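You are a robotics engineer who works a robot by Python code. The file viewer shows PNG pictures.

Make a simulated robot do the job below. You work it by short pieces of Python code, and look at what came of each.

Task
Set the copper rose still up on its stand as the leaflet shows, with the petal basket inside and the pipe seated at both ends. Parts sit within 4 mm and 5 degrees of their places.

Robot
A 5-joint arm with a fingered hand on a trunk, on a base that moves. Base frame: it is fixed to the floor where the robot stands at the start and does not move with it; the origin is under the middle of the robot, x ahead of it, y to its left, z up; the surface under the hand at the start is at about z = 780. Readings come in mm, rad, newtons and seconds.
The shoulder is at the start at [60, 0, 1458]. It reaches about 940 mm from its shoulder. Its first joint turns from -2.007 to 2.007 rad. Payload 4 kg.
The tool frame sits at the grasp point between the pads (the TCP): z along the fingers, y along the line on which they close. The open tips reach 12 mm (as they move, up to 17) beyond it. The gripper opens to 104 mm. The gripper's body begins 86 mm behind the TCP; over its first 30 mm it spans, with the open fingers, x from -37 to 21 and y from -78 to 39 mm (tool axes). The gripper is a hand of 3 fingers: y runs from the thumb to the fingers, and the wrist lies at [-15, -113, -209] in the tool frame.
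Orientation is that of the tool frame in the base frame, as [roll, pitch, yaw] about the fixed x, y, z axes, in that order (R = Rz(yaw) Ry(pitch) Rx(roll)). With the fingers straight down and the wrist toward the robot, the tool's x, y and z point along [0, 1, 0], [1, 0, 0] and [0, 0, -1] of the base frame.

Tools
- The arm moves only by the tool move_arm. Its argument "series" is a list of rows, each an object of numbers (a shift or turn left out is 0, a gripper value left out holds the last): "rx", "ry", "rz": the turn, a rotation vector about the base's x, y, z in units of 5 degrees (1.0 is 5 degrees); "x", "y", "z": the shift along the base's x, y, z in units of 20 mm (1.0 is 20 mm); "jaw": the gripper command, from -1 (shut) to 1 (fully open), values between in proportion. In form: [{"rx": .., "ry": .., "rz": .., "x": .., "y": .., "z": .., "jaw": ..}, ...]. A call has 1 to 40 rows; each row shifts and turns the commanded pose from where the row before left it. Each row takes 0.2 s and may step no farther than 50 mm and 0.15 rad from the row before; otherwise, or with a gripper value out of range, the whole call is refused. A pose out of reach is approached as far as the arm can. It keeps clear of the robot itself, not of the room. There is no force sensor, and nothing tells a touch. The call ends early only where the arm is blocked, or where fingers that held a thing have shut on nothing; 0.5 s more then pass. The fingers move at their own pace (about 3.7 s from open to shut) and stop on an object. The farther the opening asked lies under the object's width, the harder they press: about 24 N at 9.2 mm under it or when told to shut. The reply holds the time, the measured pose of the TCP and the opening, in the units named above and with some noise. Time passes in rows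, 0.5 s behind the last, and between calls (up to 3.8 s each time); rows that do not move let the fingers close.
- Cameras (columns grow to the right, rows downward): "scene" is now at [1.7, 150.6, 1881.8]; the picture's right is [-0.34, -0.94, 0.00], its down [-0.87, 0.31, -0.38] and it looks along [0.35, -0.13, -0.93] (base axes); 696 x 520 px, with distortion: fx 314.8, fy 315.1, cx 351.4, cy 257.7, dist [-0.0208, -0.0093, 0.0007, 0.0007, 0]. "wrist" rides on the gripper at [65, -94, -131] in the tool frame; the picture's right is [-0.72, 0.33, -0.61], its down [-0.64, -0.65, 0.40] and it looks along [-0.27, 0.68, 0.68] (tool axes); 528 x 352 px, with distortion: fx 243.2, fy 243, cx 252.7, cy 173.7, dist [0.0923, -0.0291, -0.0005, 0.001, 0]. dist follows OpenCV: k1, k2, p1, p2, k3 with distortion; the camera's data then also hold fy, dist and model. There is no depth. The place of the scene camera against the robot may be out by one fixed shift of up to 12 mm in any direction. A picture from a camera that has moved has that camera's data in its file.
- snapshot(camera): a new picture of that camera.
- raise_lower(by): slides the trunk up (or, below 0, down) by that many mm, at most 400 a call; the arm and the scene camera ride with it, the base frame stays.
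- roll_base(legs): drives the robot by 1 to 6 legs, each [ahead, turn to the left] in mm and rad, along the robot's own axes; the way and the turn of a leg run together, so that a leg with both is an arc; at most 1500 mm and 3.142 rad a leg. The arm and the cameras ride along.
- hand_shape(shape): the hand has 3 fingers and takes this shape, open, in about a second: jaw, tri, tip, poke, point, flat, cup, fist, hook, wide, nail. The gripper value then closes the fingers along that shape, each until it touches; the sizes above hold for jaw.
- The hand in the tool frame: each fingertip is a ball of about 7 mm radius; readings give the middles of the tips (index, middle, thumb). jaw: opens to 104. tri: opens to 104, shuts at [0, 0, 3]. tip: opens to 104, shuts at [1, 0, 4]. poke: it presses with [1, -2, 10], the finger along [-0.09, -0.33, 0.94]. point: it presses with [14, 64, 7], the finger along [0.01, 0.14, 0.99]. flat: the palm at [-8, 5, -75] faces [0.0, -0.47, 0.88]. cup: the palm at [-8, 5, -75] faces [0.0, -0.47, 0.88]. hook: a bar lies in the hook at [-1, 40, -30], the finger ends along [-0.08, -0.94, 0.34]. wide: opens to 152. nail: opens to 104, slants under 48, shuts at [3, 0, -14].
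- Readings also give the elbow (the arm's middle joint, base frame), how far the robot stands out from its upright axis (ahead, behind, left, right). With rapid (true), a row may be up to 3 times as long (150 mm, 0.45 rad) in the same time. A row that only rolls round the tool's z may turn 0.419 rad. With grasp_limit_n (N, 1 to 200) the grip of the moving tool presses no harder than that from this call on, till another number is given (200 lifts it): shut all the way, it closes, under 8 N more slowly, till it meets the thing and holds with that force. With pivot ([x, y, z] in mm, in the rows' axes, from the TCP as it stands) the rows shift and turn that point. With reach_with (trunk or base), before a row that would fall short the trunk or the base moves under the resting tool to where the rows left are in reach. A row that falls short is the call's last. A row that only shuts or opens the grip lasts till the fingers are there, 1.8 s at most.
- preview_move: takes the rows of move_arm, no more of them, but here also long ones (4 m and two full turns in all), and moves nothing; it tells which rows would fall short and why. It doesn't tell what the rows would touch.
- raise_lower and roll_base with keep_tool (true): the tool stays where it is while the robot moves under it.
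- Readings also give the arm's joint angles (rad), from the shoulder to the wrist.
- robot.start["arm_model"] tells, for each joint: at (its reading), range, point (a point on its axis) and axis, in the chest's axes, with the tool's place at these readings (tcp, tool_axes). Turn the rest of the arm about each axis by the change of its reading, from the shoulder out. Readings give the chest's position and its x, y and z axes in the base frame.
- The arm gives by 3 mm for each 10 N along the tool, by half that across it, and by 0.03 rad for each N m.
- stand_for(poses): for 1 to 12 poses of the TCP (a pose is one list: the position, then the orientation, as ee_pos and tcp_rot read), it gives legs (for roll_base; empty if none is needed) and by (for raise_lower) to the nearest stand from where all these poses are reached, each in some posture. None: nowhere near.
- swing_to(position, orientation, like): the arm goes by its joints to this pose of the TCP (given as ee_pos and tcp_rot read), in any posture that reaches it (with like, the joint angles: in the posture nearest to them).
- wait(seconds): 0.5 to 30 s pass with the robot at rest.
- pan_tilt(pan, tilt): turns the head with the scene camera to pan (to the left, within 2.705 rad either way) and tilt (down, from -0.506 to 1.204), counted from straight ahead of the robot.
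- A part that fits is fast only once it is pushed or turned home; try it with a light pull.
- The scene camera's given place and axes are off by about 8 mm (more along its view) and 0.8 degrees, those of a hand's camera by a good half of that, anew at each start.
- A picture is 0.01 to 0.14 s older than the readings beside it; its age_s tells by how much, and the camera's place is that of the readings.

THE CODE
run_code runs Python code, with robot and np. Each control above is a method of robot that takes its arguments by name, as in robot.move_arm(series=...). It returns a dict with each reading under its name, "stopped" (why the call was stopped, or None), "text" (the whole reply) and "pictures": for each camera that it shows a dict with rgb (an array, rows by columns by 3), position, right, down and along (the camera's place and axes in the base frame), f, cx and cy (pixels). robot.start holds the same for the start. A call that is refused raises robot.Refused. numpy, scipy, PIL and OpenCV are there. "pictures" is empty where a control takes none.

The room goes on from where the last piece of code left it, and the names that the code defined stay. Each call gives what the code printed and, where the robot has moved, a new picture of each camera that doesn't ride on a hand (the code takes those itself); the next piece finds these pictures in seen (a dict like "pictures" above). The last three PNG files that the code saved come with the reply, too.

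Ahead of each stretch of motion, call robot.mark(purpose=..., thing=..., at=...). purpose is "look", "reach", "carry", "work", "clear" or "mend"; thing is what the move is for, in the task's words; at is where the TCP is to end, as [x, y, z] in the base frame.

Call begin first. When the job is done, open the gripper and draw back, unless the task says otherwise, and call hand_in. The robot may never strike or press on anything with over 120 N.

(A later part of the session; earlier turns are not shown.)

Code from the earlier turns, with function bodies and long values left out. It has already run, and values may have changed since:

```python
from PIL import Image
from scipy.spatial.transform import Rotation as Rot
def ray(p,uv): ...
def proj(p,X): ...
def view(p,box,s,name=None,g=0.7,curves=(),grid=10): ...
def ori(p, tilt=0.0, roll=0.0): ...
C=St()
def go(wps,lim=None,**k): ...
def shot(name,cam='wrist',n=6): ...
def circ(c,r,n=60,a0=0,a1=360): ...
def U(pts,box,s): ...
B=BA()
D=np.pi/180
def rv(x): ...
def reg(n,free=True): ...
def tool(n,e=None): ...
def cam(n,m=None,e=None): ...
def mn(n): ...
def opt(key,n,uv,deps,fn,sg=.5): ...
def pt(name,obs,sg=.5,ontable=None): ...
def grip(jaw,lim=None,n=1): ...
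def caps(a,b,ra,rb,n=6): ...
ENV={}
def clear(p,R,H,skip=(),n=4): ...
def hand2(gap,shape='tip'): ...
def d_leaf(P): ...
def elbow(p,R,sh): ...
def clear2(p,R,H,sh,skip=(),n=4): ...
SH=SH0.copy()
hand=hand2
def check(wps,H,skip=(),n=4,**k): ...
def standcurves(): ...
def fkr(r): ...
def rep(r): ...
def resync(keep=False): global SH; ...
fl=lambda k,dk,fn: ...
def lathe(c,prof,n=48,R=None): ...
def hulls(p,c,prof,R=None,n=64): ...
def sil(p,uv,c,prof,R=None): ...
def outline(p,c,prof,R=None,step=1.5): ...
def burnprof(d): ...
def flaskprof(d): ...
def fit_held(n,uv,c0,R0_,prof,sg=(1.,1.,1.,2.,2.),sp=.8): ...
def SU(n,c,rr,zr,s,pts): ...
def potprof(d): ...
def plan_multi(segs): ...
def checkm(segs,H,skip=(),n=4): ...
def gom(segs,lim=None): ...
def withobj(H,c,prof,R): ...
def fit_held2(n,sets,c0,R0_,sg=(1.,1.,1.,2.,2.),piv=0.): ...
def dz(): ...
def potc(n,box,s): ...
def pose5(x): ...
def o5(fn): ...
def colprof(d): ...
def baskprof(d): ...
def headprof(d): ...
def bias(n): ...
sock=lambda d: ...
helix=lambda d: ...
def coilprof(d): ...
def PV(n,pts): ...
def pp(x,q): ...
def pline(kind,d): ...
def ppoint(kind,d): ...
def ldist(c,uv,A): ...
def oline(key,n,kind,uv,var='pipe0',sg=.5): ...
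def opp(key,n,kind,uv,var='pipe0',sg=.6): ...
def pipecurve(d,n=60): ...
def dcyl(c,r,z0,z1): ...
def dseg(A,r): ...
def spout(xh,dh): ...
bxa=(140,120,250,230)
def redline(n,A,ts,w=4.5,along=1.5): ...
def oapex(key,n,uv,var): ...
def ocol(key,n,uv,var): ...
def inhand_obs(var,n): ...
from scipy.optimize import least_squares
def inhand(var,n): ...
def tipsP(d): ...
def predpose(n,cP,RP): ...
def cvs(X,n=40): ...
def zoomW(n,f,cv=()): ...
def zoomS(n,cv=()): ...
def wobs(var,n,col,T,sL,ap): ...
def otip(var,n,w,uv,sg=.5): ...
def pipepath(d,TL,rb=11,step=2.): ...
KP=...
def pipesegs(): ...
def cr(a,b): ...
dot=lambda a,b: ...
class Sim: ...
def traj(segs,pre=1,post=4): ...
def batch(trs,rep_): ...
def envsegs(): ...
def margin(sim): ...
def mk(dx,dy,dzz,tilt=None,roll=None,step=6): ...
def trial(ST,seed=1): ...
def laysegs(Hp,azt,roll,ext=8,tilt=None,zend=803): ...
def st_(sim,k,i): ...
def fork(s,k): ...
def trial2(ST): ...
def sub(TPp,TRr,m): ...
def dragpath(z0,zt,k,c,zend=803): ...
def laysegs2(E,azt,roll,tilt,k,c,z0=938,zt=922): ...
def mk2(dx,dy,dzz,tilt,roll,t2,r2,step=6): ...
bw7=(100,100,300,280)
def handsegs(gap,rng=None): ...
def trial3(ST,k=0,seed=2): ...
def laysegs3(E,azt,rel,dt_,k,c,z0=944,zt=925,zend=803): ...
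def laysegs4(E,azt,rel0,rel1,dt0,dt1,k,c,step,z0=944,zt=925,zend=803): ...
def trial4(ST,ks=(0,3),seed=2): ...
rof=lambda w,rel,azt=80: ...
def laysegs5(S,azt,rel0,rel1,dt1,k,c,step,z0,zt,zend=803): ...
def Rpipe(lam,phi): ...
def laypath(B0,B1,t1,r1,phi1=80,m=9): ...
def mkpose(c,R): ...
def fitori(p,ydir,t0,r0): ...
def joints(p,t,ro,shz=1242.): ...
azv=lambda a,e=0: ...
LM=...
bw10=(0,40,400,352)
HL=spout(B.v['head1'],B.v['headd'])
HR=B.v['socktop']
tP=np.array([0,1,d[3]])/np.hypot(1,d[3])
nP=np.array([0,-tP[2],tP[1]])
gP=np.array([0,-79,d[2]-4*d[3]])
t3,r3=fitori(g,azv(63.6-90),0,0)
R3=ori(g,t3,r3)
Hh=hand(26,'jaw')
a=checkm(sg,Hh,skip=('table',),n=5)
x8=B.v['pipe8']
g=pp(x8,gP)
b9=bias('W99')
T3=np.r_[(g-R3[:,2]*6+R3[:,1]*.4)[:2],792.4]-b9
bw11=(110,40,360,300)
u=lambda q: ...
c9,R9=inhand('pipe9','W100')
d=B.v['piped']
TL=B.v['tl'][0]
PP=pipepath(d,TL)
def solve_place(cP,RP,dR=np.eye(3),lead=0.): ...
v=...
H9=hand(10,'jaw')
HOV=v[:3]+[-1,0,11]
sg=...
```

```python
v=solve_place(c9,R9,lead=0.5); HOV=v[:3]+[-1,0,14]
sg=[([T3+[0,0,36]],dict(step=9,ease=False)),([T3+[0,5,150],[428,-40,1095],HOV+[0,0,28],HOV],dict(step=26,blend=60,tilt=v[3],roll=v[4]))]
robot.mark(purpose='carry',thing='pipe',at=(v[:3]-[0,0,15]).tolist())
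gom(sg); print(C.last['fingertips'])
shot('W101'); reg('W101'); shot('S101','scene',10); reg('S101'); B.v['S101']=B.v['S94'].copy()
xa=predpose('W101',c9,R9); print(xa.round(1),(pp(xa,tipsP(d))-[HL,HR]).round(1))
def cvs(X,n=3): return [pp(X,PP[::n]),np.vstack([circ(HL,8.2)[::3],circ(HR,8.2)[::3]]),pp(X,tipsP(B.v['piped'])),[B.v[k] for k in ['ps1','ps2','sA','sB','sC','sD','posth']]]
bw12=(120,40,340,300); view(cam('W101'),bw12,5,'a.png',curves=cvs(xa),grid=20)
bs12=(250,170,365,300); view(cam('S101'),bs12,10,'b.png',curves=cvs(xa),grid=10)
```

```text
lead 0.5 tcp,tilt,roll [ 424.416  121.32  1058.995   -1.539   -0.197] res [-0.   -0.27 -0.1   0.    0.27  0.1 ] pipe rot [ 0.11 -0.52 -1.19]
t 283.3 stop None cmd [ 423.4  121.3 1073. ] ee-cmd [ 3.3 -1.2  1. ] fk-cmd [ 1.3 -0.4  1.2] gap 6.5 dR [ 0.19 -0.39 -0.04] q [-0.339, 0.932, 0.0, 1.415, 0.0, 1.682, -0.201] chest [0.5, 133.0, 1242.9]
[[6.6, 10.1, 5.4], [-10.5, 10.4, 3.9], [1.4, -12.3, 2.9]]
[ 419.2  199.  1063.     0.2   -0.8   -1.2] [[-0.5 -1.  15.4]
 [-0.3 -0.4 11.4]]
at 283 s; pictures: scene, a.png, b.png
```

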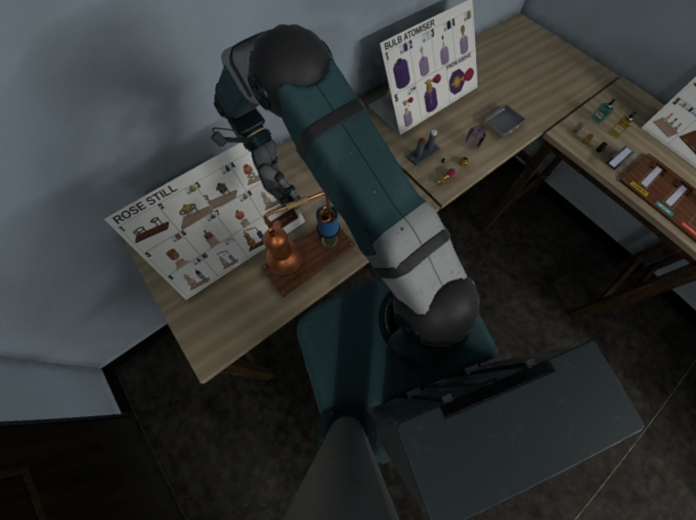

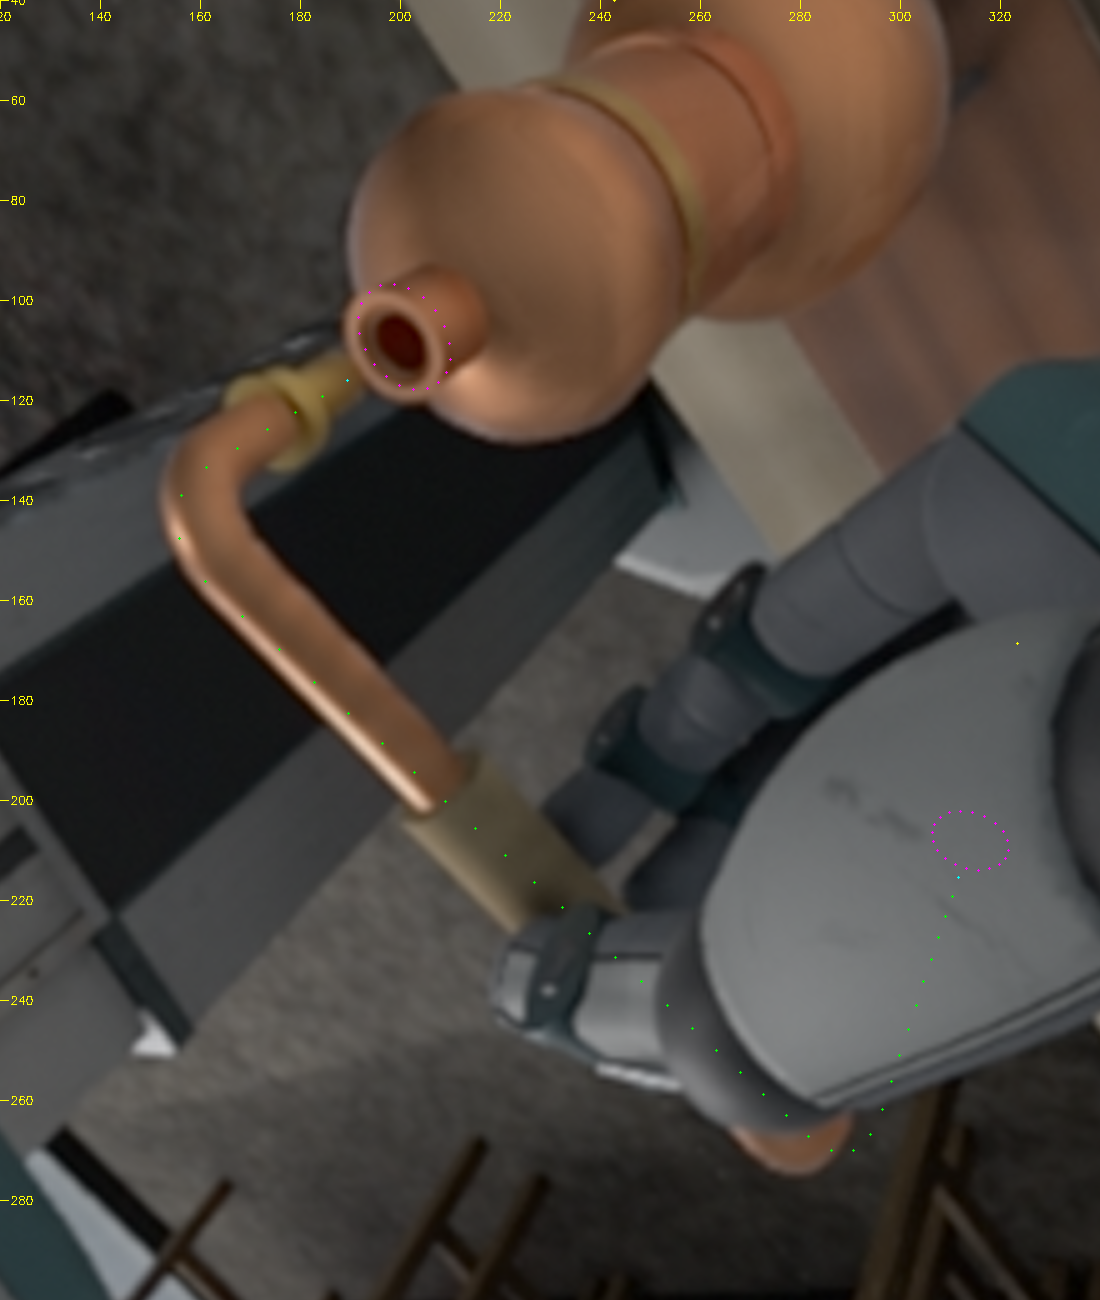

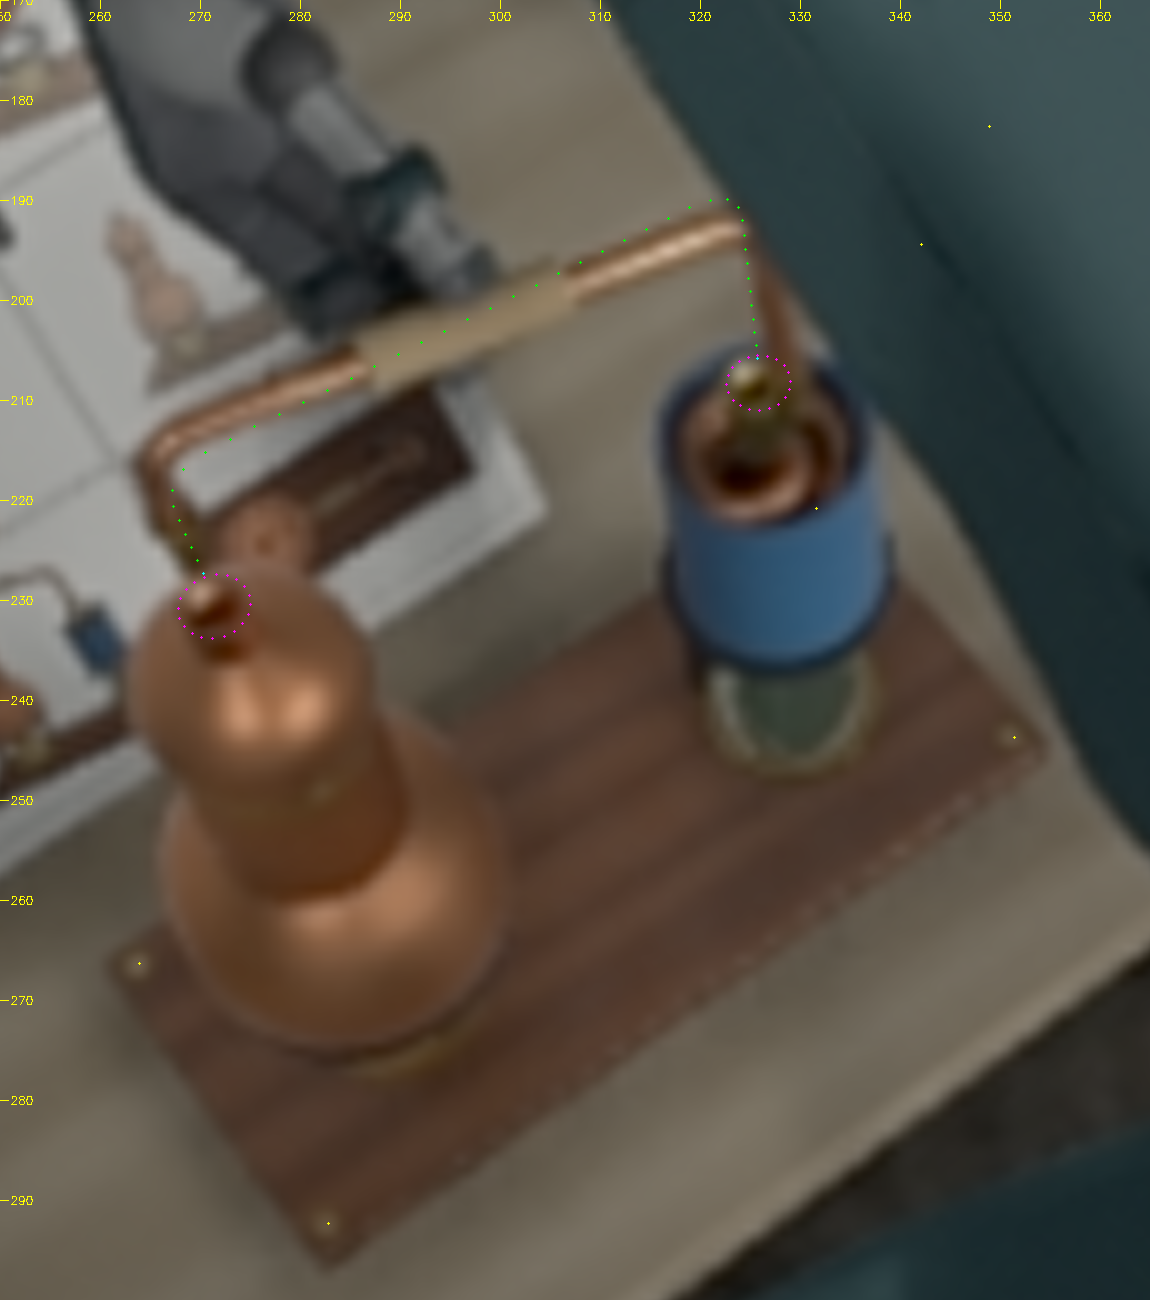

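```python
bsL=(256,204,291,239); bsR=(305,183,340,218)
Image.fromarray(np.vstack([zoomS('S101'),zoomS('S96')])).save('b.png')
bw13=(140,85,230,215); bw14=(255,250,305,285)
def zoomW2(n,cv=()):
    a=view(cam(n),bw13,8,None,grid=10,curves=cv); b=view(cam(n),bw14,8,None,grid=10,curves=cv); a[-280:,:400]=b; return a
Image.fromarray(np.hstack([zoomW2('W101'),zoomW2('W100')])).save('a.png')
```

```text
at 283 s; pictures: b.png, a.png
```

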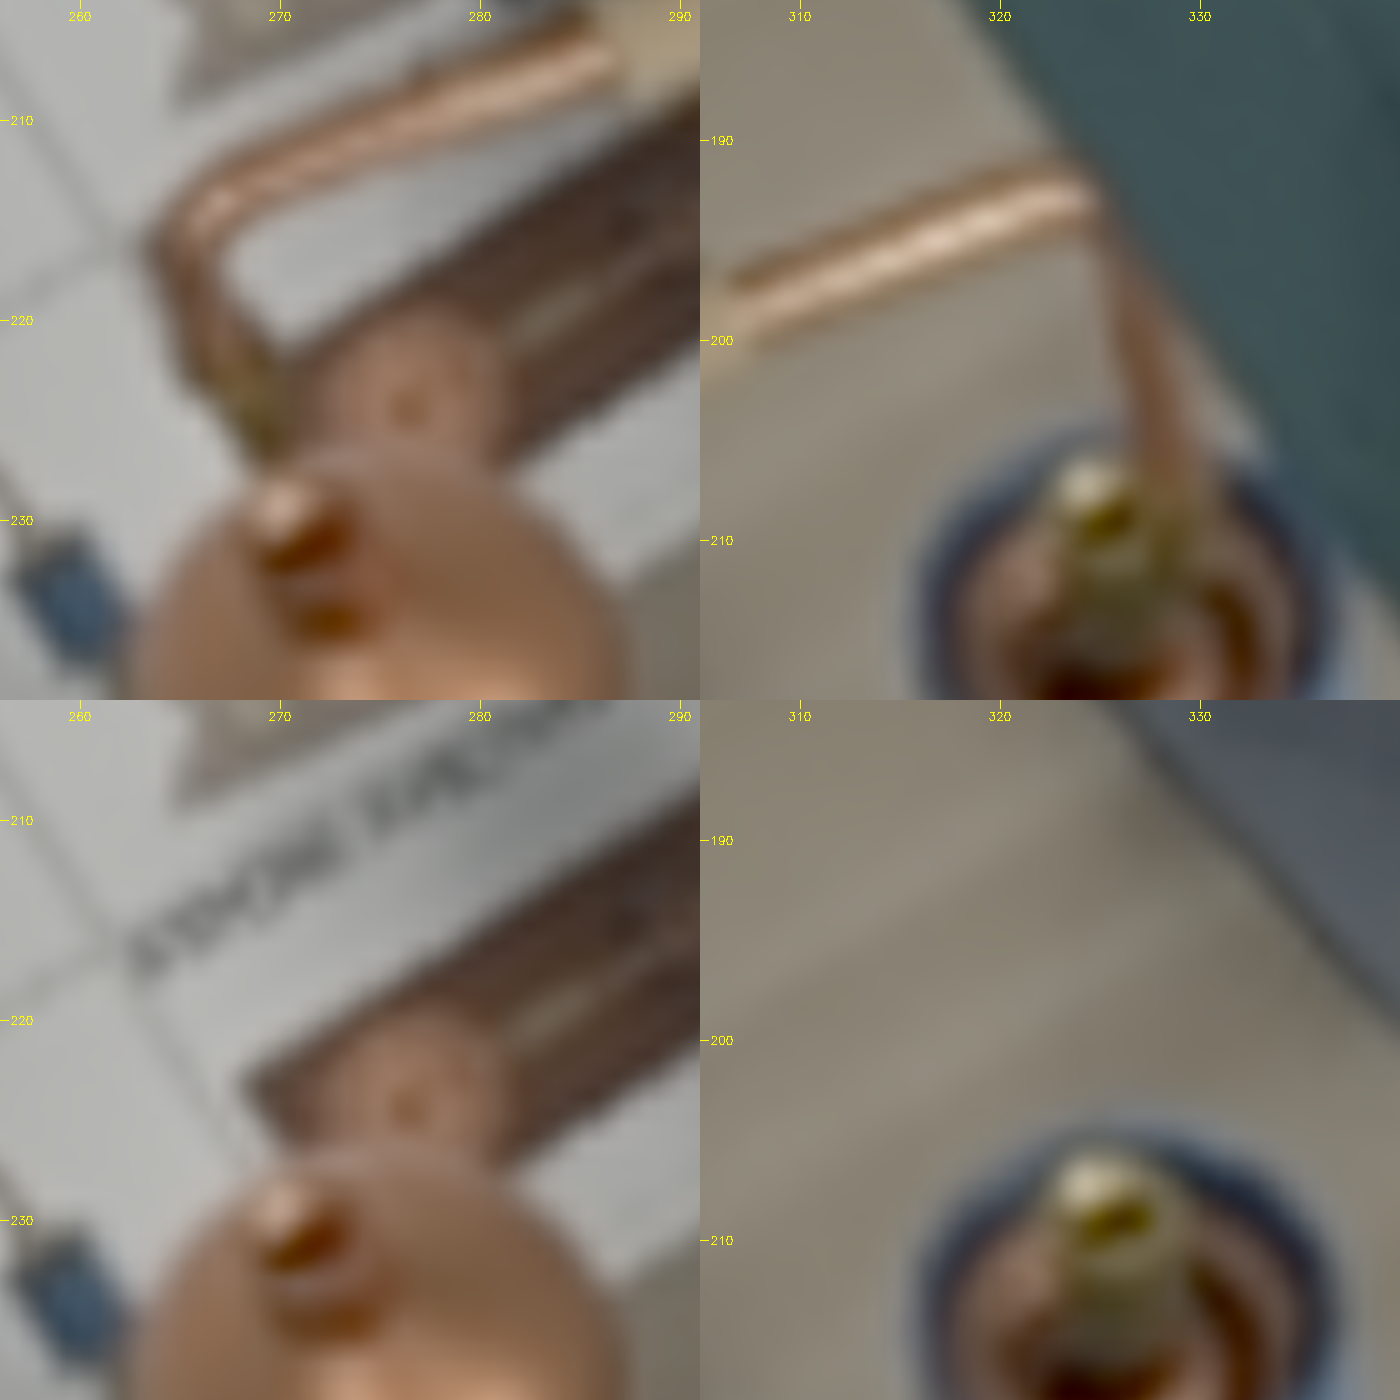

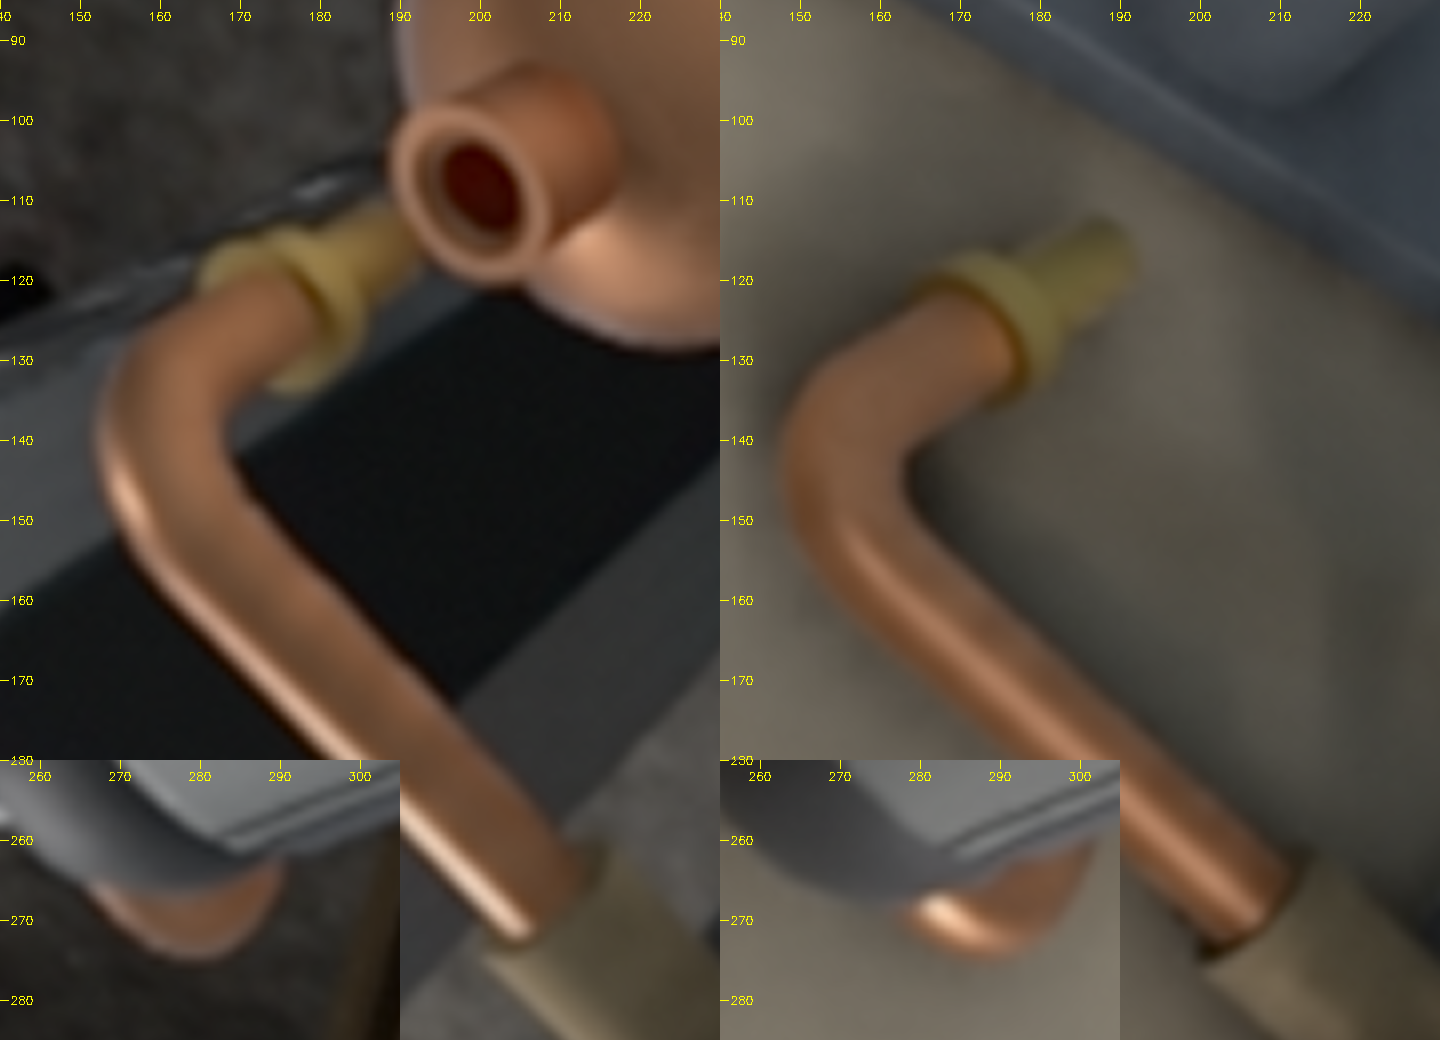

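```python
def raydist(c,uv,P):
    r=ray(c,np.atleast_2d(uv)); r=r/np.linalg.norm(r,axis=1)[:,None]; Q=P-c['position']; out=[]
    for q in r:
        W=Q-np.outer(Q@q,q); a=W[:-1]; e=W[1:]-a; t=np.clip(-dot(a,e)/(dot(e,e)+1e-12),0,1); out.append(np.linalg.norm(a+t[:,None]*e,axis=1).min())
    return np.array(out)
B.var('rb',np.array([3.7])); B.add(('rb','p'),['rb'],lambda r:(r-3.7)/.5)
def obend(var,n,pts): uv=U(pts,bw14,8); B.add((var,'bend',n),[mn(n),n,var,'piped','rb'],lambda m,e,x,d,r:(raydist(cam(n,m,e),uv,pp(x,pipepath(d,18.)[75:112]))-r[0])/.35)
obend('pipe9','W100',[(215,167),(275,195),(345,160),(372,105)])
B.var('pipe10',xa+[6,0,0,0,0,-5])
obend('pipe10','W101',[(110,150),(195,198),(262,165),(282,120)])
u=lambda q:U([q],bw13,8)[0]
opp('pipe10','W101','cL',u((283,310)),'pipe10',.3); opp('pipe9','W100','cL',u((268,327)),'pipe9',.3); opp('pipe10','W101','sL',u((546,899)),'pipe10',.4); oline('pipe10','W101','T',U([(270,605),(450,797)],bw13,8),'pipe10',.3); oline('pipe10','W101','L',U([(215,355),(370,252)],bw13,8),'pipe10',.3)
opt('spout','W101',u((471,197)),['head1','headd'],spout,.3)
for k,q in dict(sA=(135,963),sB=(323,1223),sC=(1009,737)).items(): pt(k,dict(S101=U([q],bs12,10)[0]),.2)
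pt('socktop',dict(S101=U([(414,506)],bsR,20)[0]),.2); opt('spout','S101',U([(302,528)],bsL,20)[0],['head1','headd'],spout,.25)
oline('pipe10','S101','T',np.vstack([U([(320,155),(450,105),(550,67)],bsL,20),U([(100,295),(260,230)],bsR,20)]),'pipe10',.2)
opp('pipe10','S101','cL',U([(225,355)],bsL,20)[0],'pipe10',.3); oline('pipe10','S101','R',U([(440,320),(463,430)],bsR,20),'pipe10',.2)
pt('sA',dict(W87=U([(161,114)],bw7,6)[0]),.3); opt('spout','W87',U([(92,368)],bw7,6)[0],['head1','headd'],spout,.4); opt('spout','W85',U([(243,172)],bxa,9)[0],['head1','headd'],spout,.3)
B.solve(); xa=B.v['pipe10']; d=B.v['piped']; TL=B.v['tl'][0]; PP=pipepath(d,TL); HL=spout(B.v['head1'],B.v['headd']); HR=B.v['socktop']
print(xa.round(2),d.round(2),TL,B.v['rb'],HL.round(1),HR.round(1)); print('tips-holes',(pp(xa,tipsP(d))-[HL,HR]).round(1), bias('W101').round(1))
c9,R9=inhand('pipe9','W100'); ca,Ra=inhand('pipe10','W101')
for c_,R_ in ((c9,R9),(ca,Ra)): print((c_+R_@gP).round(1),(R_@tP).round(3),(R_@nP).round(3))
for l in (-4,0,4): v=solve_place(ca,Ra,lead=l)
Image.fromarray(zoomS('S101',cvs(xa,1))).save('b.png'); Image.fromarray(zoomW2('W101',cvs(xa,1))).save('a.png')
```

```text
[ 423.56  199.21 1063.08    1.46    7.99   -6.21] [149.88  56.13  13.03   0.16  24.43] 18.255684020710774 [4.24417928] [ 419.5  199.9 1030.4] [417.1  49.9 977. ]
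tips-holes [[  1.6  -0.1  14.6]
 [-20.2   2.8   9.8]] [ 0.7 -0.7  0.7]
[-0.   0.3  6.4] [ 0.99  -0.021 -0.141] [-0.022 -1.    -0.002]
[ 0.6 -0.2  7.6] [ 0.967 -0.019 -0.253] [-0.055 -0.989 -0.138]
lead -4 tcp,tilt,roll [ 384.152  126.727 1053.67    -0.678    0.002] res [ 0.05  0.11  1.55 -0.05 -0.09 -1.55] pipe rot [ -0.67 -41.36 -16.24]
lead 0 tcp,tilt,roll [ 393.111  124.347 1056.814   -0.851   -0.063] res [-0.   -0.06 -0.02  0.    0.06  0.02] pipe rot [ -0.26 -31.42 -12.64]
lead 4 tcp,tilt,roll [ 404.971  121.307 1058.742   -1.057   -0.147] res [-0.01 -0.73 -0.29  0.01  0.73  0.29] pipe rot [  1.14 -19.44  -8.43]
at 283 s; pictures: b.png, a.png
```

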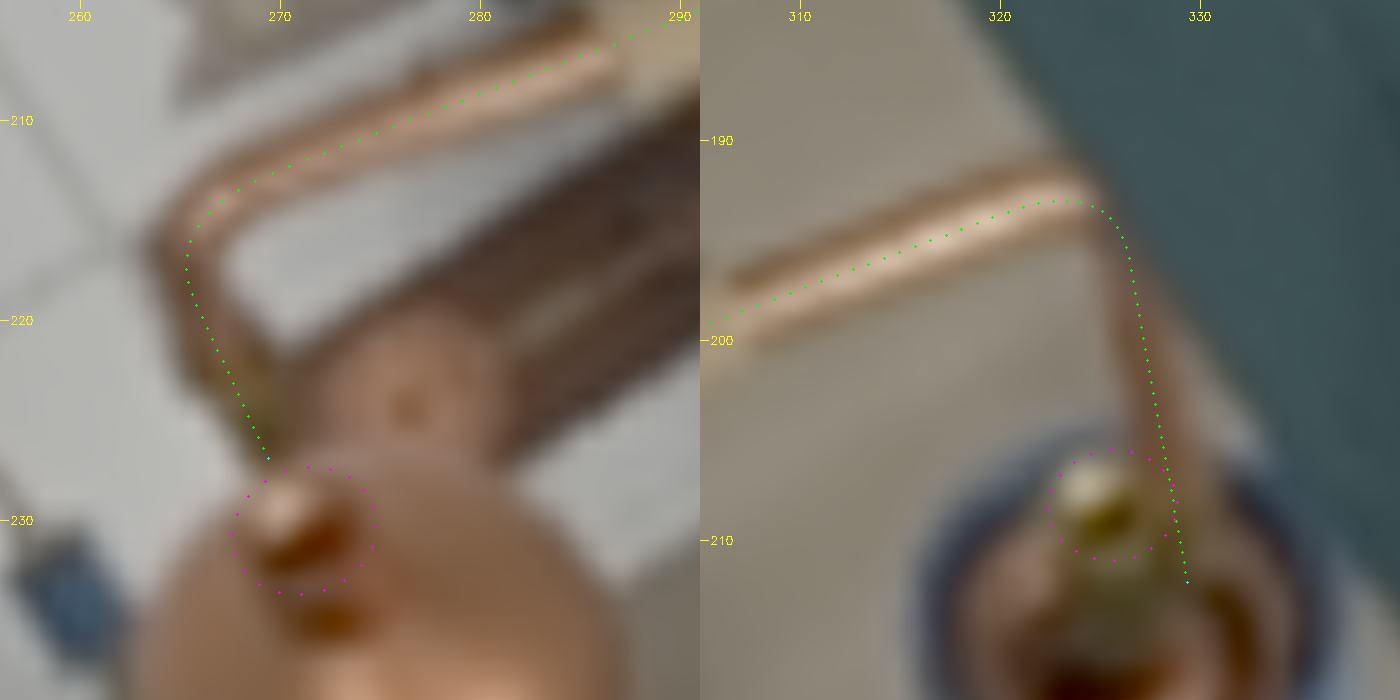

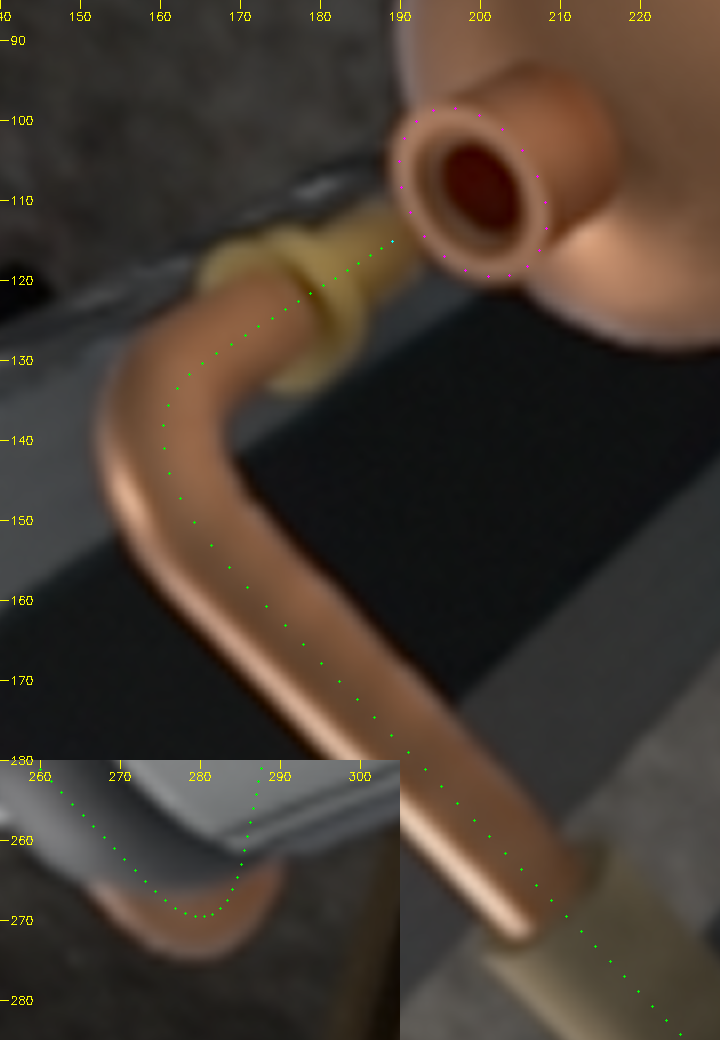

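```python
dRb=tool('W101')[1]@C.R.T; print(np.degrees(Rot.from_matrix(dRb).as_rotvec()).round(2))
for l in (7,8,9,10,11,12,13): v=solve_place(ca,Ra,dRb,lead=l)
```

```text
[ 0.11 -0.28 -0.08]
lead 7 tcp,tilt,roll [ 409.612  119.884 1058.003   -1.139   -0.183] res [-0.02 -1.25 -0.53  0.02  1.25  0.53] pipe rot [  2.16 -14.96  -6.84]
lead 8 tcp,tilt,roll [ 411.188  119.439 1057.673   -1.165   -0.196] res [-0.02 -1.43 -0.61  0.02  1.43  0.61] pipe rot [  2.5  -13.46  -6.29]
lead 9 tcp,tilt,roll [ 412.65   119.018 1057.289   -1.189   -0.207] res [-0.03 -1.6  -0.7   0.03  1.6   0.7 ] pipe rot [  2.83 -12.08  -5.77]
lead 10 tcp,tilt,roll [ 414.014  118.617 1056.861   -1.211   -0.218] res [-0.03 -1.78 -0.79  0.03  1.78  0.79] pipe rot [  3.16 -10.79  -5.28]
lead 11 tcp,tilt,roll [ 415.292  118.233 1056.397   -1.231   -0.229] res [-0.03 -1.96 -0.88  0.03  1.96  0.88] pipe rot [ 3.49 -9.59 -4.82]
lead 12 tcp,tilt,roll [ 416.495  117.864 1055.902   -1.25    -0.239] res [-0.03 -2.15 -0.97  0.03  2.15  0.97] pipe rot [ 3.82 -8.46 -4.39]
lead 13 tcp,tilt,roll [ 417.63   117.509 1055.382   -1.268   -0.249] res [-0.04 -2.33 -1.07  0.04  2.33  1.07] pipe rot [ 4.15 -7.4  -3.97]
at 283 s; pictures: none, as the robot has not moved
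```

```python
SH_old=SH.copy(); hd=np.arctan2(C.last['chest axes'][0][1],C.last['chest axes'][0][0]); base=SH_old-60*azv(hd/D)[:2]; cs=cam('S101')['position']; csb=rv([0,0,-hd/D])@(cs-np.r_[base,0])
def segd(a,b,c,e):
    t=np.linspace(0,1,200)[:,None]; return np.linalg.norm((a+t*(b-a))[:,None]-(c+t*(e-c))[None],axis=2).min()
try:
  for L_,th in ((0,0),(40,0),(55,0),(70,0),(30,-.2),(40,-.2),(20,-.4),(0,-.6)):
    h2=hd+th; b2=base+L_*azv((hd+th/2)/D)[:2]; SH[:]=b2+60*azv(h2/D)[:2]; print('move',L_,th,SH.round())
    v=solve_place(ca,Ra,dRb,lead=.5); sh=np.r_[SH,1243]; e=elbow(v[:3],ori(v[:3],*v[3:]),sh); c2_=np.r_[b2,0]+rv([0,0,h2/D])@csb
    print('    LoS',[segd(c2_,HR,sh,q).round() for q in e],segd(c2_,HR,*e).round(),joints(v[:3],*v[3:]))
finally: SH[:]=SH_old
print(clear(C.p+70*azv(hd/D),C.R,H9))
```

```text
move 0 0 [ 57. 113.]
lead 0.5 tcp,tilt,roll [ 393.56   124.103 1056.766   -0.864   -0.068] res [-0.   -0.14 -0.05  0.    0.14  0.05] pipe rot [ -0.1  -30.93 -12.51]
    LoS [np.float64(29.0), np.float64(82.0)] 144.0 [0.43 2.05 0.88]
move 40 0 [ 95. 100.]
lead 0.5 tcp,tilt,roll [ 402.081  122.811 1059.832   -1.014   -0.084] res [-0.   -0.14 -0.05  0.    0.14  0.05] pipe rot [ -0.03 -22.34  -9.29]
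    LoS [np.float64(27.0), np.float64(77.0)] 151.0 [0.46 2.04 1.01]
move 55 0 [109.  95.]
lead 0.5 tcp,tilt,roll [ 406.564  122.342 1060.886   -1.09    -0.096] res [-0.   -0.14 -0.05  0.    0.14  0.05] pipe rot [  0.01 -17.99  -7.66]
    LoS [np.float64(26.0), np.float64(74.0)] 156.0 [0.5  2.02 1.07]
move 70 0 [123.  90.]
lead 0.5 tcp,tilt,roll [ 411.743  121.966 1061.666   -1.175   -0.111] res [-0.   -0.14 -0.05  0.    0.14  0.05] pipe rot [  0.05 -13.07  -5.81]
    LoS [np.float64(25.0), np.float64(70.0)] 161.0 [0.54 1.99 1.14]
move 30 -0.2 [79. 89.]
lead 0.5 tcp,tilt,roll [ 409.459  122.111 1061.379   -1.138   -0.104] res [-0.   -0.14 -0.05  0.    0.14  0.05] pipe rot [  0.03 -15.23  -6.62]
    LoS [np.float64(24.0), np.float64(74.0)] 141.0 [0.6  1.86 1.18]
move 40 -0.2 [88. 85.]
lead 0.5 tcp,tilt,roll [ 413.409  121.882 1061.821   -1.203   -0.115] res [-0.   -0.14 -0.05  0.    0.14  0.05] pipe rot [  0.06 -11.5   -5.22]
    LoS [np.float64(23.0), np.float64(71.0)] 144.0 [0.63 1.83 1.24]
move 20 -0.4 [62. 82.]
lead 0.5 tcp,tilt,roll [ 414.032  121.854 1061.867   -1.213   -0.117] res [-0.   -0.14 -0.05  0.    0.14  0.05] pipe rot [  0.06 -10.91  -5.  ]
    LoS [np.float64(19.0), np.float64(68.0)] 124.0 [0.7  1.71 1.3 ]
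move 0 -0.6 [36. 85.]
lead 0.5 tcp,tilt,roll [ 410.929  122.014 1061.574   -1.162   -0.108] res [-0.   -0.14 -0.05  0.    0.14  0.05] pipe rot [  0.04 -13.84  -6.1 ]
    LoS [np.float64(15.0), np.float64(63.0)] 101.0 [0.71 1.65 1.29]
[(50.7, 'obj', 'bucket'), (55.4, 'obj', 'head'), (57.6, 'obj', 'coil'), (65.1, 'wrist', 'leaf')]
at 283 s; pictures: none, as the robot has not moved
```

```python
sh=np.r_[SH,1243]; e=elbow(C.p,C.R,sh); print('now',segd(cs,HR,sh,e[1]).round())
try:
  for L_,th in ((100,0),(110,0),(120,0),(90,-.1),(100,-.1),(70,-.2),(80,-.2),(55,-.3),(65,-.3),(30,-.5),(0,-.9)):
    h2=hd+th; b2=base+L_*azv((hd+th/2)/D)[:2]; SH[:]=b2+60*azv(h2/D)[:2]; print('move',L_,th,SH.round(),b2.round())
    v=solve_place(ca,Ra,dRb,lead=.5); sh=np.r_[SH,1243]; e=elbow(v[:3],ori(v[:3],*v[3:]),sh); c2_=np.r_[b2,0]+rv([0,0,h2/D])@csb
    print('    LoS',segd(c2_,HR,sh,e[1]).round(),joints(v[:3],*v[3:]))
finally: SH[:]=SH_old
```

```text
now 53.0
move 100 0 [151.  80.] [ 95. 100.]
lead 0.5 tcp,tilt,roll [ 423.951  121.745 1061.742   -1.374   -0.148] res [-0.   -0.14 -0.05  0.    0.14  0.05] pipe rot [ 0.14 -1.6  -1.5 ]
    LoS 62.0 [0.65 1.91 1.31]
move 110 0 [161.  76.] [104.  96.]
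lead 0.5 tcp,tilt,roll [ 428.458  121.899 1061.148   -1.448   -0.164] res [-0.   -0.14 -0.05  0.    0.14  0.05] pipe rot [0.17 2.67 0.1 ]
    LoS 59.0 [0.7  1.88 1.36]
move 120 0 [170.  73.] [114.  93.]
lead 0.5 tcp,tilt,roll [ 433.111  122.195 1060.169   -1.525   -0.18 ] res [-0.   -0.14 -0.05  0.    0.14  0.05] pipe rot [0.21 7.14 1.78]
    LoS 56.0 [0.75 1.85 1.42]
move 90 -0.1 [138.  73.] [84. 99.]
lead 0.5 tcp,tilt,roll [ 428.488  121.9   1061.143   -1.449   -0.164] res [-0.   -0.14 -0.05  0.    0.14  0.05] pipe rot [0.17 2.7  0.11]
    LoS 60.0 [0.74 1.79 1.41]
move 100 -0.1 [147.  70.] [93. 95.]
lead 0.5 tcp,tilt,roll [ 433.157  122.199 1060.157   -1.526   -0.18 ] res [-0.   -0.14 -0.05  0.    0.14  0.05] pipe rot [0.21 7.18 1.8 ]
    LoS 57.0 [0.79 1.76 1.47]
move 70 -0.2 [115.  72.] [ 64. 103.]
lead 0.5 tcp,tilt,roll [ 426.643  121.821 1061.428   -1.418   -0.157] res [-0.   -0.14 -0.05  0.    0.14  0.05] pipe rot [ 0.16  0.95 -0.55]
    LoS 61.0 [0.76 1.73 1.43]
move 80 -0.2 [124.  68.] [73. 99.]
lead 0.5 tcp,tilt,roll [ 431.345  122.066 1060.585   -1.496   -0.174] res [-0.   -0.14 -0.05  0.    0.14  0.05] pipe rot [0.19 5.43 1.14]
    LoS 57.0 [0.81 1.69 1.49]
move 55 -0.3 [97. 71.] [ 49. 107.]
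lead 0.5 tcp,tilt,roll [ 425.622  121.787 1061.562   -1.402   -0.154] res [-0.   -0.14 -0.05  0.    0.14  0.05] pipe rot [ 0.15 -0.02 -0.91]
    LoS 60.0 [0.78 1.67 1.45]
move 65 -0.3 [106.  67.] [ 58. 102.]
lead 0.5 tcp,tilt,roll [ 430.404  122.005 1060.785   -1.48    -0.17 ] res [-0.   -0.14 -0.05  0.    0.14  0.05] pipe rot [0.19 4.53 0.8 ]
    LoS 56.0 [0.83 1.63 1.52]
move 30 -0.5 [66. 72.] [ 25. 116.]
lead 0.5 tcp,tilt,roll [ 422.424  121.722 1061.867   -1.349   -0.143] res [-0.   -0.14 -0.05  0.    0.14  0.05] pipe rot [ 0.13 -3.03 -2.04]
    LoS 57.0 [0.81 1.58 1.46]
move 0 -0.9 [20. 76.] [  1. 133.]
lead 0.5 tcp,tilt,roll [ 415.839  121.789 1061.965   -1.242   -0.123] res [-0.   -0.14 -0.05  0.    0.14  0.05] pipe rot [ 0.08 -9.21 -4.36]
    LoS 40.0 [0.82 1.49 1.43]
at 283 s; pictures: none, as the robot has not moved
```

```python
robot.mark(purpose='carry',thing='pipe',at=[426,122,1047])
r=robot.roll_base(legs=[[68,-.2]]); print(r['stopped'],r['robot x, y, heading'],r['fingertips']); C.last=r; resync(True); print(SH)
shot('W102'); reg('W102',False); shot('S102','scene',10); reg('S102')
xb=predpose('W102',ca,Ra)
Image.fromarray(np.hstack([zoomW2('W102'),zoomW2('W101')])).save('a.png')
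q=proj(cam('S102'),np.array([HL,HR,B.v['sB'],pp(xb,KP['bendR'])])); print(q.round()); bs13=(int(q[0,0])-25,int(q[3,1])-15,int(q[3,0])+30,int(q[2,1])+10)
view(cam('S102'),bs13,7,'b.png',curves=cvs(xb),grid=10); print(bs13)
for l in (-1,.5,2): v=solve_place(ca,Ra,dRb,lead=l)
```

```text
None [63.9, 101.2, -0.546] [[6.6, 10.1, 5.4], [-10.5, 10.4, 3.9], [0.4, -12.0, 4.0]]
t 284.7 stop None cmd [ 477.5    5.3 1074.4] ee-cmd [-0.2 -0.2 -1.3] fk-cmd [0.2 0.2 1.3] gap 5.7 dR [ 0.16 -0.48  0.36] q [-0.335, 0.93, 0.0, 1.415, 0.0, 1.681, -0.202] chest [64.4, 103.7, 1244.2]
[115.856  72.836]
[[256. 286.]
 [308. 247.]
 [277. 339.]
 [325. 192.]]
(231, 177, 355, 349)
lead -1 tcp,tilt,roll [ 423.695  122.264 1062.541   -1.371   -0.134] res [ 0.    0.1   0.04 -0.   -0.1  -0.04] pipe rot [-0.37 -1.84 -1.59]
lead 0.5 tcp,tilt,roll [ 426.358  121.811 1061.467   -1.414   -0.156] res [-0.   -0.14 -0.05  0.    0.14  0.05] pipe rot [ 0.16  0.68 -0.65]
lead 2 tcp,tilt,roll [ 428.584  121.39  1060.348   -1.449   -0.176] res [-0.01 -0.39 -0.15  0.01  0.39  0.15] pipe rot [0.67 2.79 0.16]
at 285 s; pictures: scene, a.png, b.png
```

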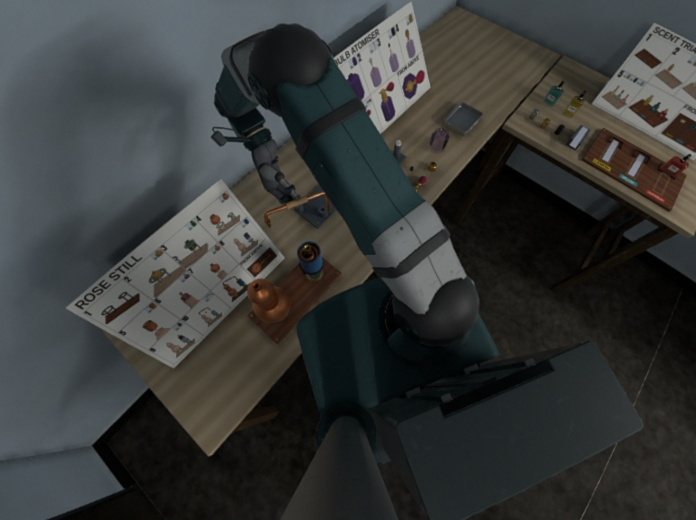

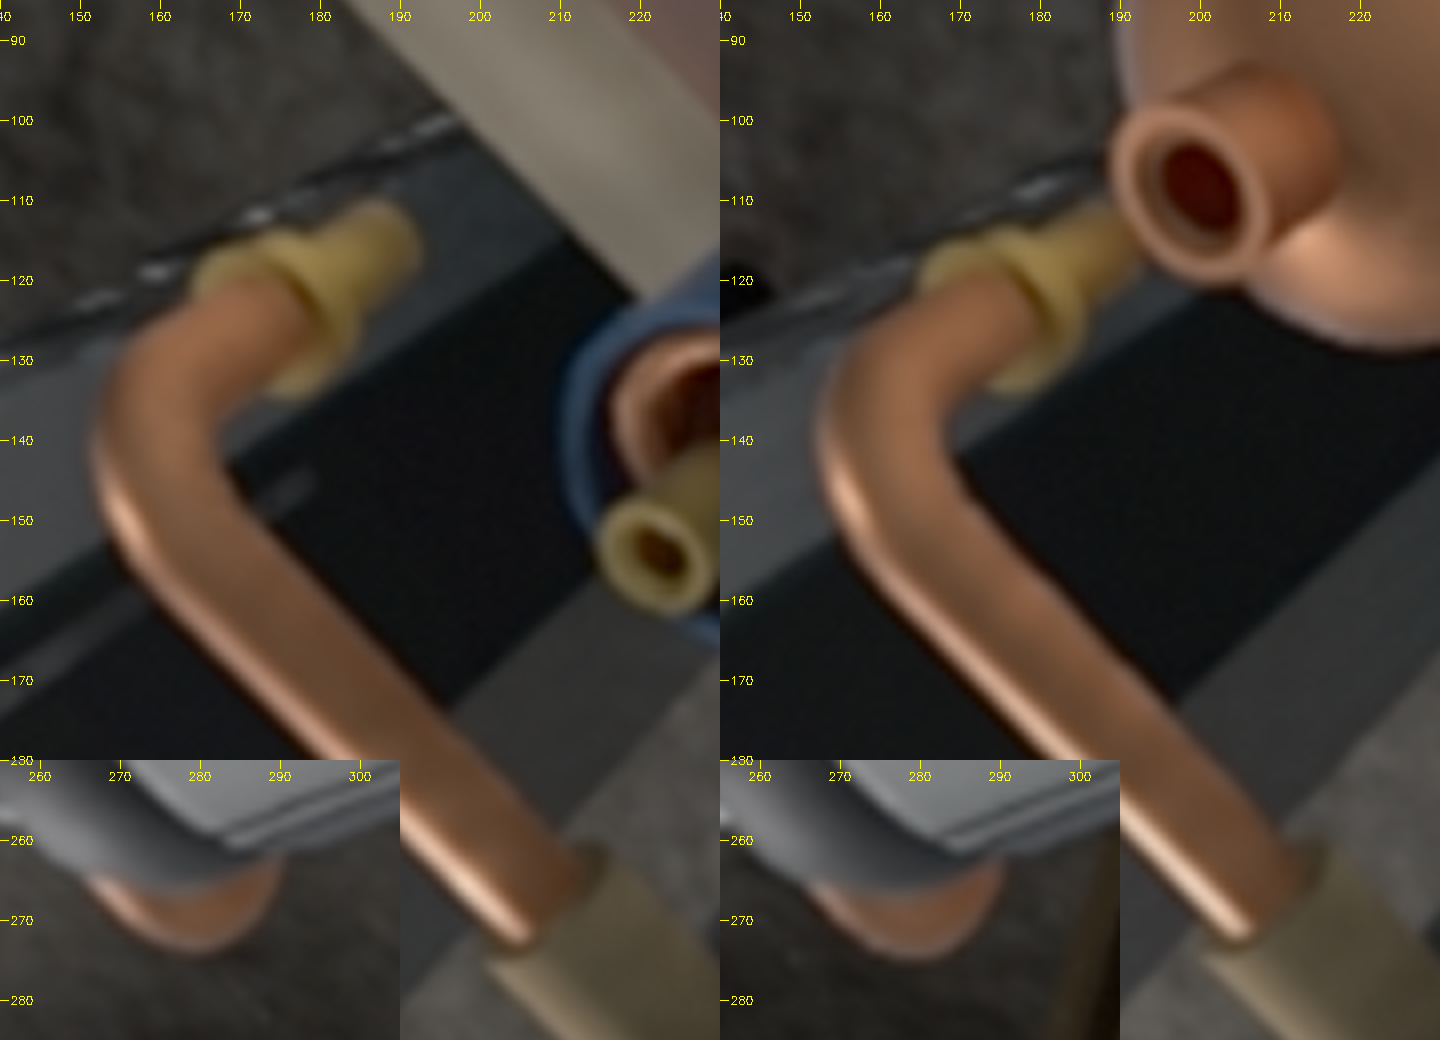

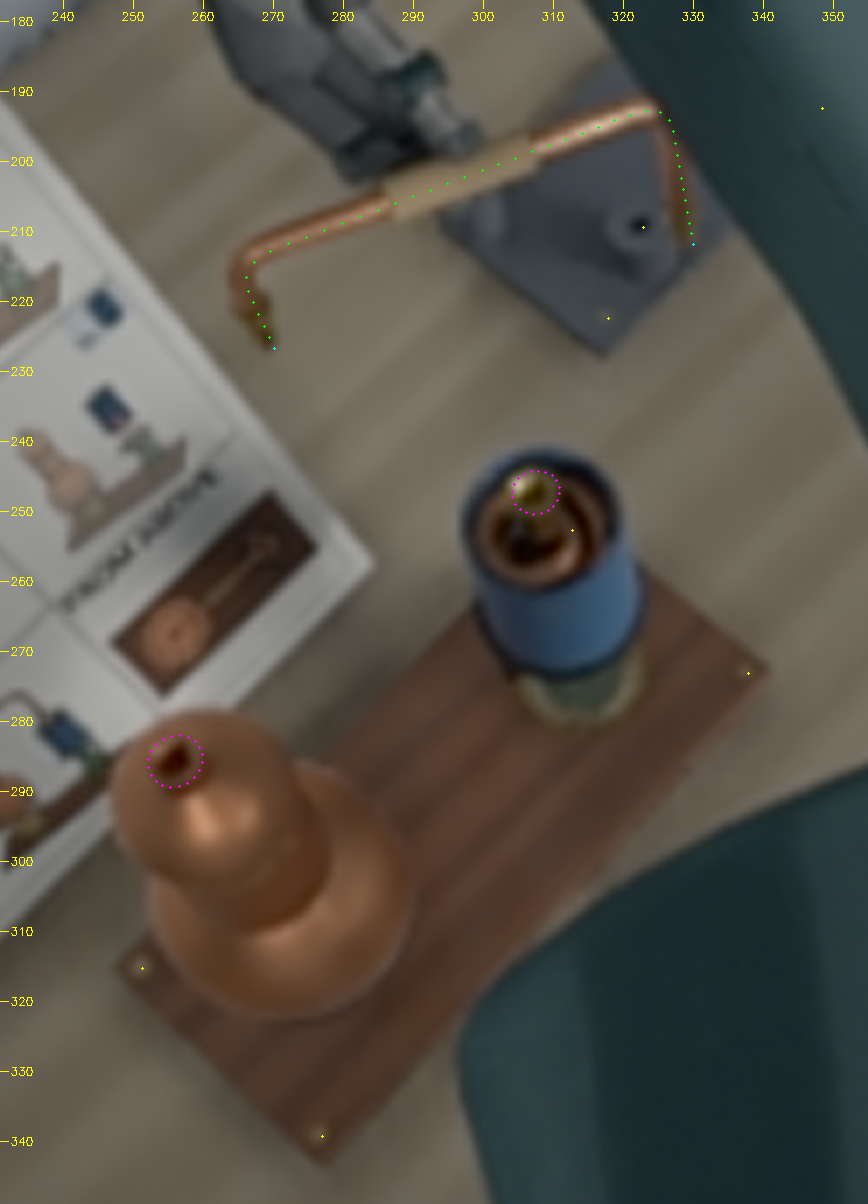

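```python
B.var('pipe11',xb.copy()); u=lambda q:U([q],bw13,8)[0]
obend('pipe11','W102',[(110,144),(193,192),(259,160),(280,115)])
opp('pipe11','W102','cL',u((276,314)),'pipe11',.3); opp('pipe11','W102','sL',u((545,900)),'pipe11',.4); oline('pipe11','W102','T',U([(266,609),(448,799)],bw13,8),'pipe11',.3); oline('pipe11','W102','L',U([(208,359),(363,256)],bw13,8),'pipe11',.3); otip('pipe11','W102','L',u((388,240)))
pt('socktop',dict(W102=u((653,558))),.3)
u=lambda q:U([q],bs13,7)[0]
for k,q in dict(sA=(139,966),sB=(319,1134),sC=(745,671),posth=(640,225),ps1=(605,316),socktop=(531,490)).items(): pt(k,dict(S102=u(q)),.25)
opt('spout','S102',u((172,759)),['head1','headd'],spout,.3)
opp('pipe11','S102','cL',u((254,310)),'pipe11',.4); otip('pipe11','S102','L',u((268,343))); otip('pipe11','S102','R',u((686,243)))
B.solve()
for it in range(2):
    X=B.v['pipe11']; d=B.v['piped']
    oline('pipe11','S102','T',redline('S102',pp(X,pline('T',d)),[.06,.14,.22,.78,.86],3.5),'pipe11',.25); oline('pipe11','S102','R',redline('S102',pp(X,pline('R',d)),[.35,.7],3.5),'pipe11',.2); B.solve()
xb=B.v['pipe11']; d=B.v['piped']; TL=B.v['tl'][0]; PP=pipepath(d,TL); HL=spout(B.v['head1'],B.v['headd']); HR=B.v['socktop']; print(d.round(2),HL.round(1),HR.round(1),bias('W102').round(1))
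ca,Ra=inhand('pipe10','W101'); cb,Rb=inhand('pipe11','W102')
for c_,R_ in ((ca,Ra),(cb,Rb)): print((c_+R_@gP).round(1),(R_@tP).round(3),(R_@nP).round(3))
dRb=tool('W102')[1]@C.R.T; print(np.degrees(Rot.from_matrix(dRb).as_rotvec()).round(2))
for l in (-1.5,1.5,0): v=solve_place(cb,Rb,dRb,lead=l)
HOV=v[:3]-bias('W102')+[0,0,8]; H9['obj']=np.c_[cb+PP[2:-2]@Rb.T,np.full(len(PP)-4,4.)]
sg=[([HOV+[6,-8,12],HOV],dict(step=22,blend=12,tilt=v[3],roll=v[4]))]; checkm(sg,H9,n=5)
```

```text
[149.81  56.18  12.93   0.16  24.44] [ 419.4  199.9 1030.3] [417.8  50.1 975.9] [-1.7  0.2 -0.5]
[ 0.6 -0.2  7.6] [ 0.967 -0.02  -0.253] [-0.055 -0.989 -0.134]
[ 0.6 -0.1  7.8] [ 0.967 -0.029 -0.252] [-0.064 -0.99  -0.129]
[ 0.06 -0.46  0.32]
lead -1.5 tcp,tilt,roll [ 421.094  122.48  1063.073   -1.333   -0.107] res [ 0.    0.21  0.08 -0.   -0.21 -0.08] pipe rot [-0.54 -4.77 -2.4 ]
lead 1.5 tcp,tilt,roll [ 426.727  121.553 1061.027   -1.422   -0.153] res [-0.   -0.28 -0.11  0.    0.28  0.11] pipe rot [ 0.5   0.54 -0.43]
lead 0 tcp,tilt,roll [ 424.203  121.994 1062.091   -1.382   -0.132] res [-0.   -0.03 -0.01  0.    0.03  0.01] pipe rot [-0.02 -1.84 -1.33]
joints [0.72 1.42 1.4 ] [0.93 1.76 1.68] rows 8
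    (6.8, 'obj', 'coil', [426.0, 122.0, 1071.0])
    (9.3, 'obj', 'head', [426.0, 122.0, 1071.0])
    (40.9, 'obj', 'bucket', [426.0, 122.0, 1071.0])
    (49.8, 'obj', 'col', [426.0, 122.0, 1071.0])
    (54.9, 'index', 'head', [426.0, 122.0, 1071.0])
at 285 s; pictures: none, as the robot has not moved
```

```python
v=solve_place(cb,Rb,dRb,lead=.8); HOV=v[:3]-bias('W102')*.6+[0,0,7]
sg=[([HOV+[6,-8,12],HOV],dict(step=22,blend=12,tilt=v[3],roll=v[4]))]
gom(sg); print(C.last['fingertips'])
shot('W103'); reg('W103',False); shot('S103','scene',10); reg('S103'); B.v['S103']=B.v['S102'].copy()
xc=predpose('W103',cb,Rb); print(xc.round(1),(pp(xc,tipsP(d))-[HL,HR]).round(1))
bsL=(236,260,271,295); bsR=(284,221,319,256)
Image.fromarray(np.hstack([zoomW2('W103'),zoomW2('W103',cvs(xc,1))])).save('a.png'); Image.fromarray(np.vstack([zoomS('S103'),zoomS('S102')])).save('b.png')
view(cam('S103'),bs13,7,'c.png',curves=cvs(xc),grid=10)
```

```text
lead 0.8 tcp,tilt,roll [ 425.607  121.755 1061.53    -1.405   -0.143] res [-0.   -0.16 -0.06  0.    0.16  0.06] pipe rot [ 0.26 -0.52 -0.83]
t 286.9 stop None cmd [ 426.6  121.7 1068.8] ee-cmd [-2.9  0.3 -0.7] fk-cmd [-0.8  1.1  0.7] gap 5.7 dR [ 0.25 -0.4   0.39] q [-0.667, 0.726, 0.0, 1.751, 0.0, 1.415, -0.15] chest [64.6, 104.4, 1243.3]
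[[6.6, 10.1, 5.4], [-10.5, 10.4, 3.9], [0.4, -12.0, 4.0]]
[ 417.   199.7 1055.8    0.4   -0.5   -0.8] [[-2.2 -0.1  7.1]
 [-2.2  0.4  4.3]]
at 287 s; pictures: scene, a.png, b.png, c.png
```

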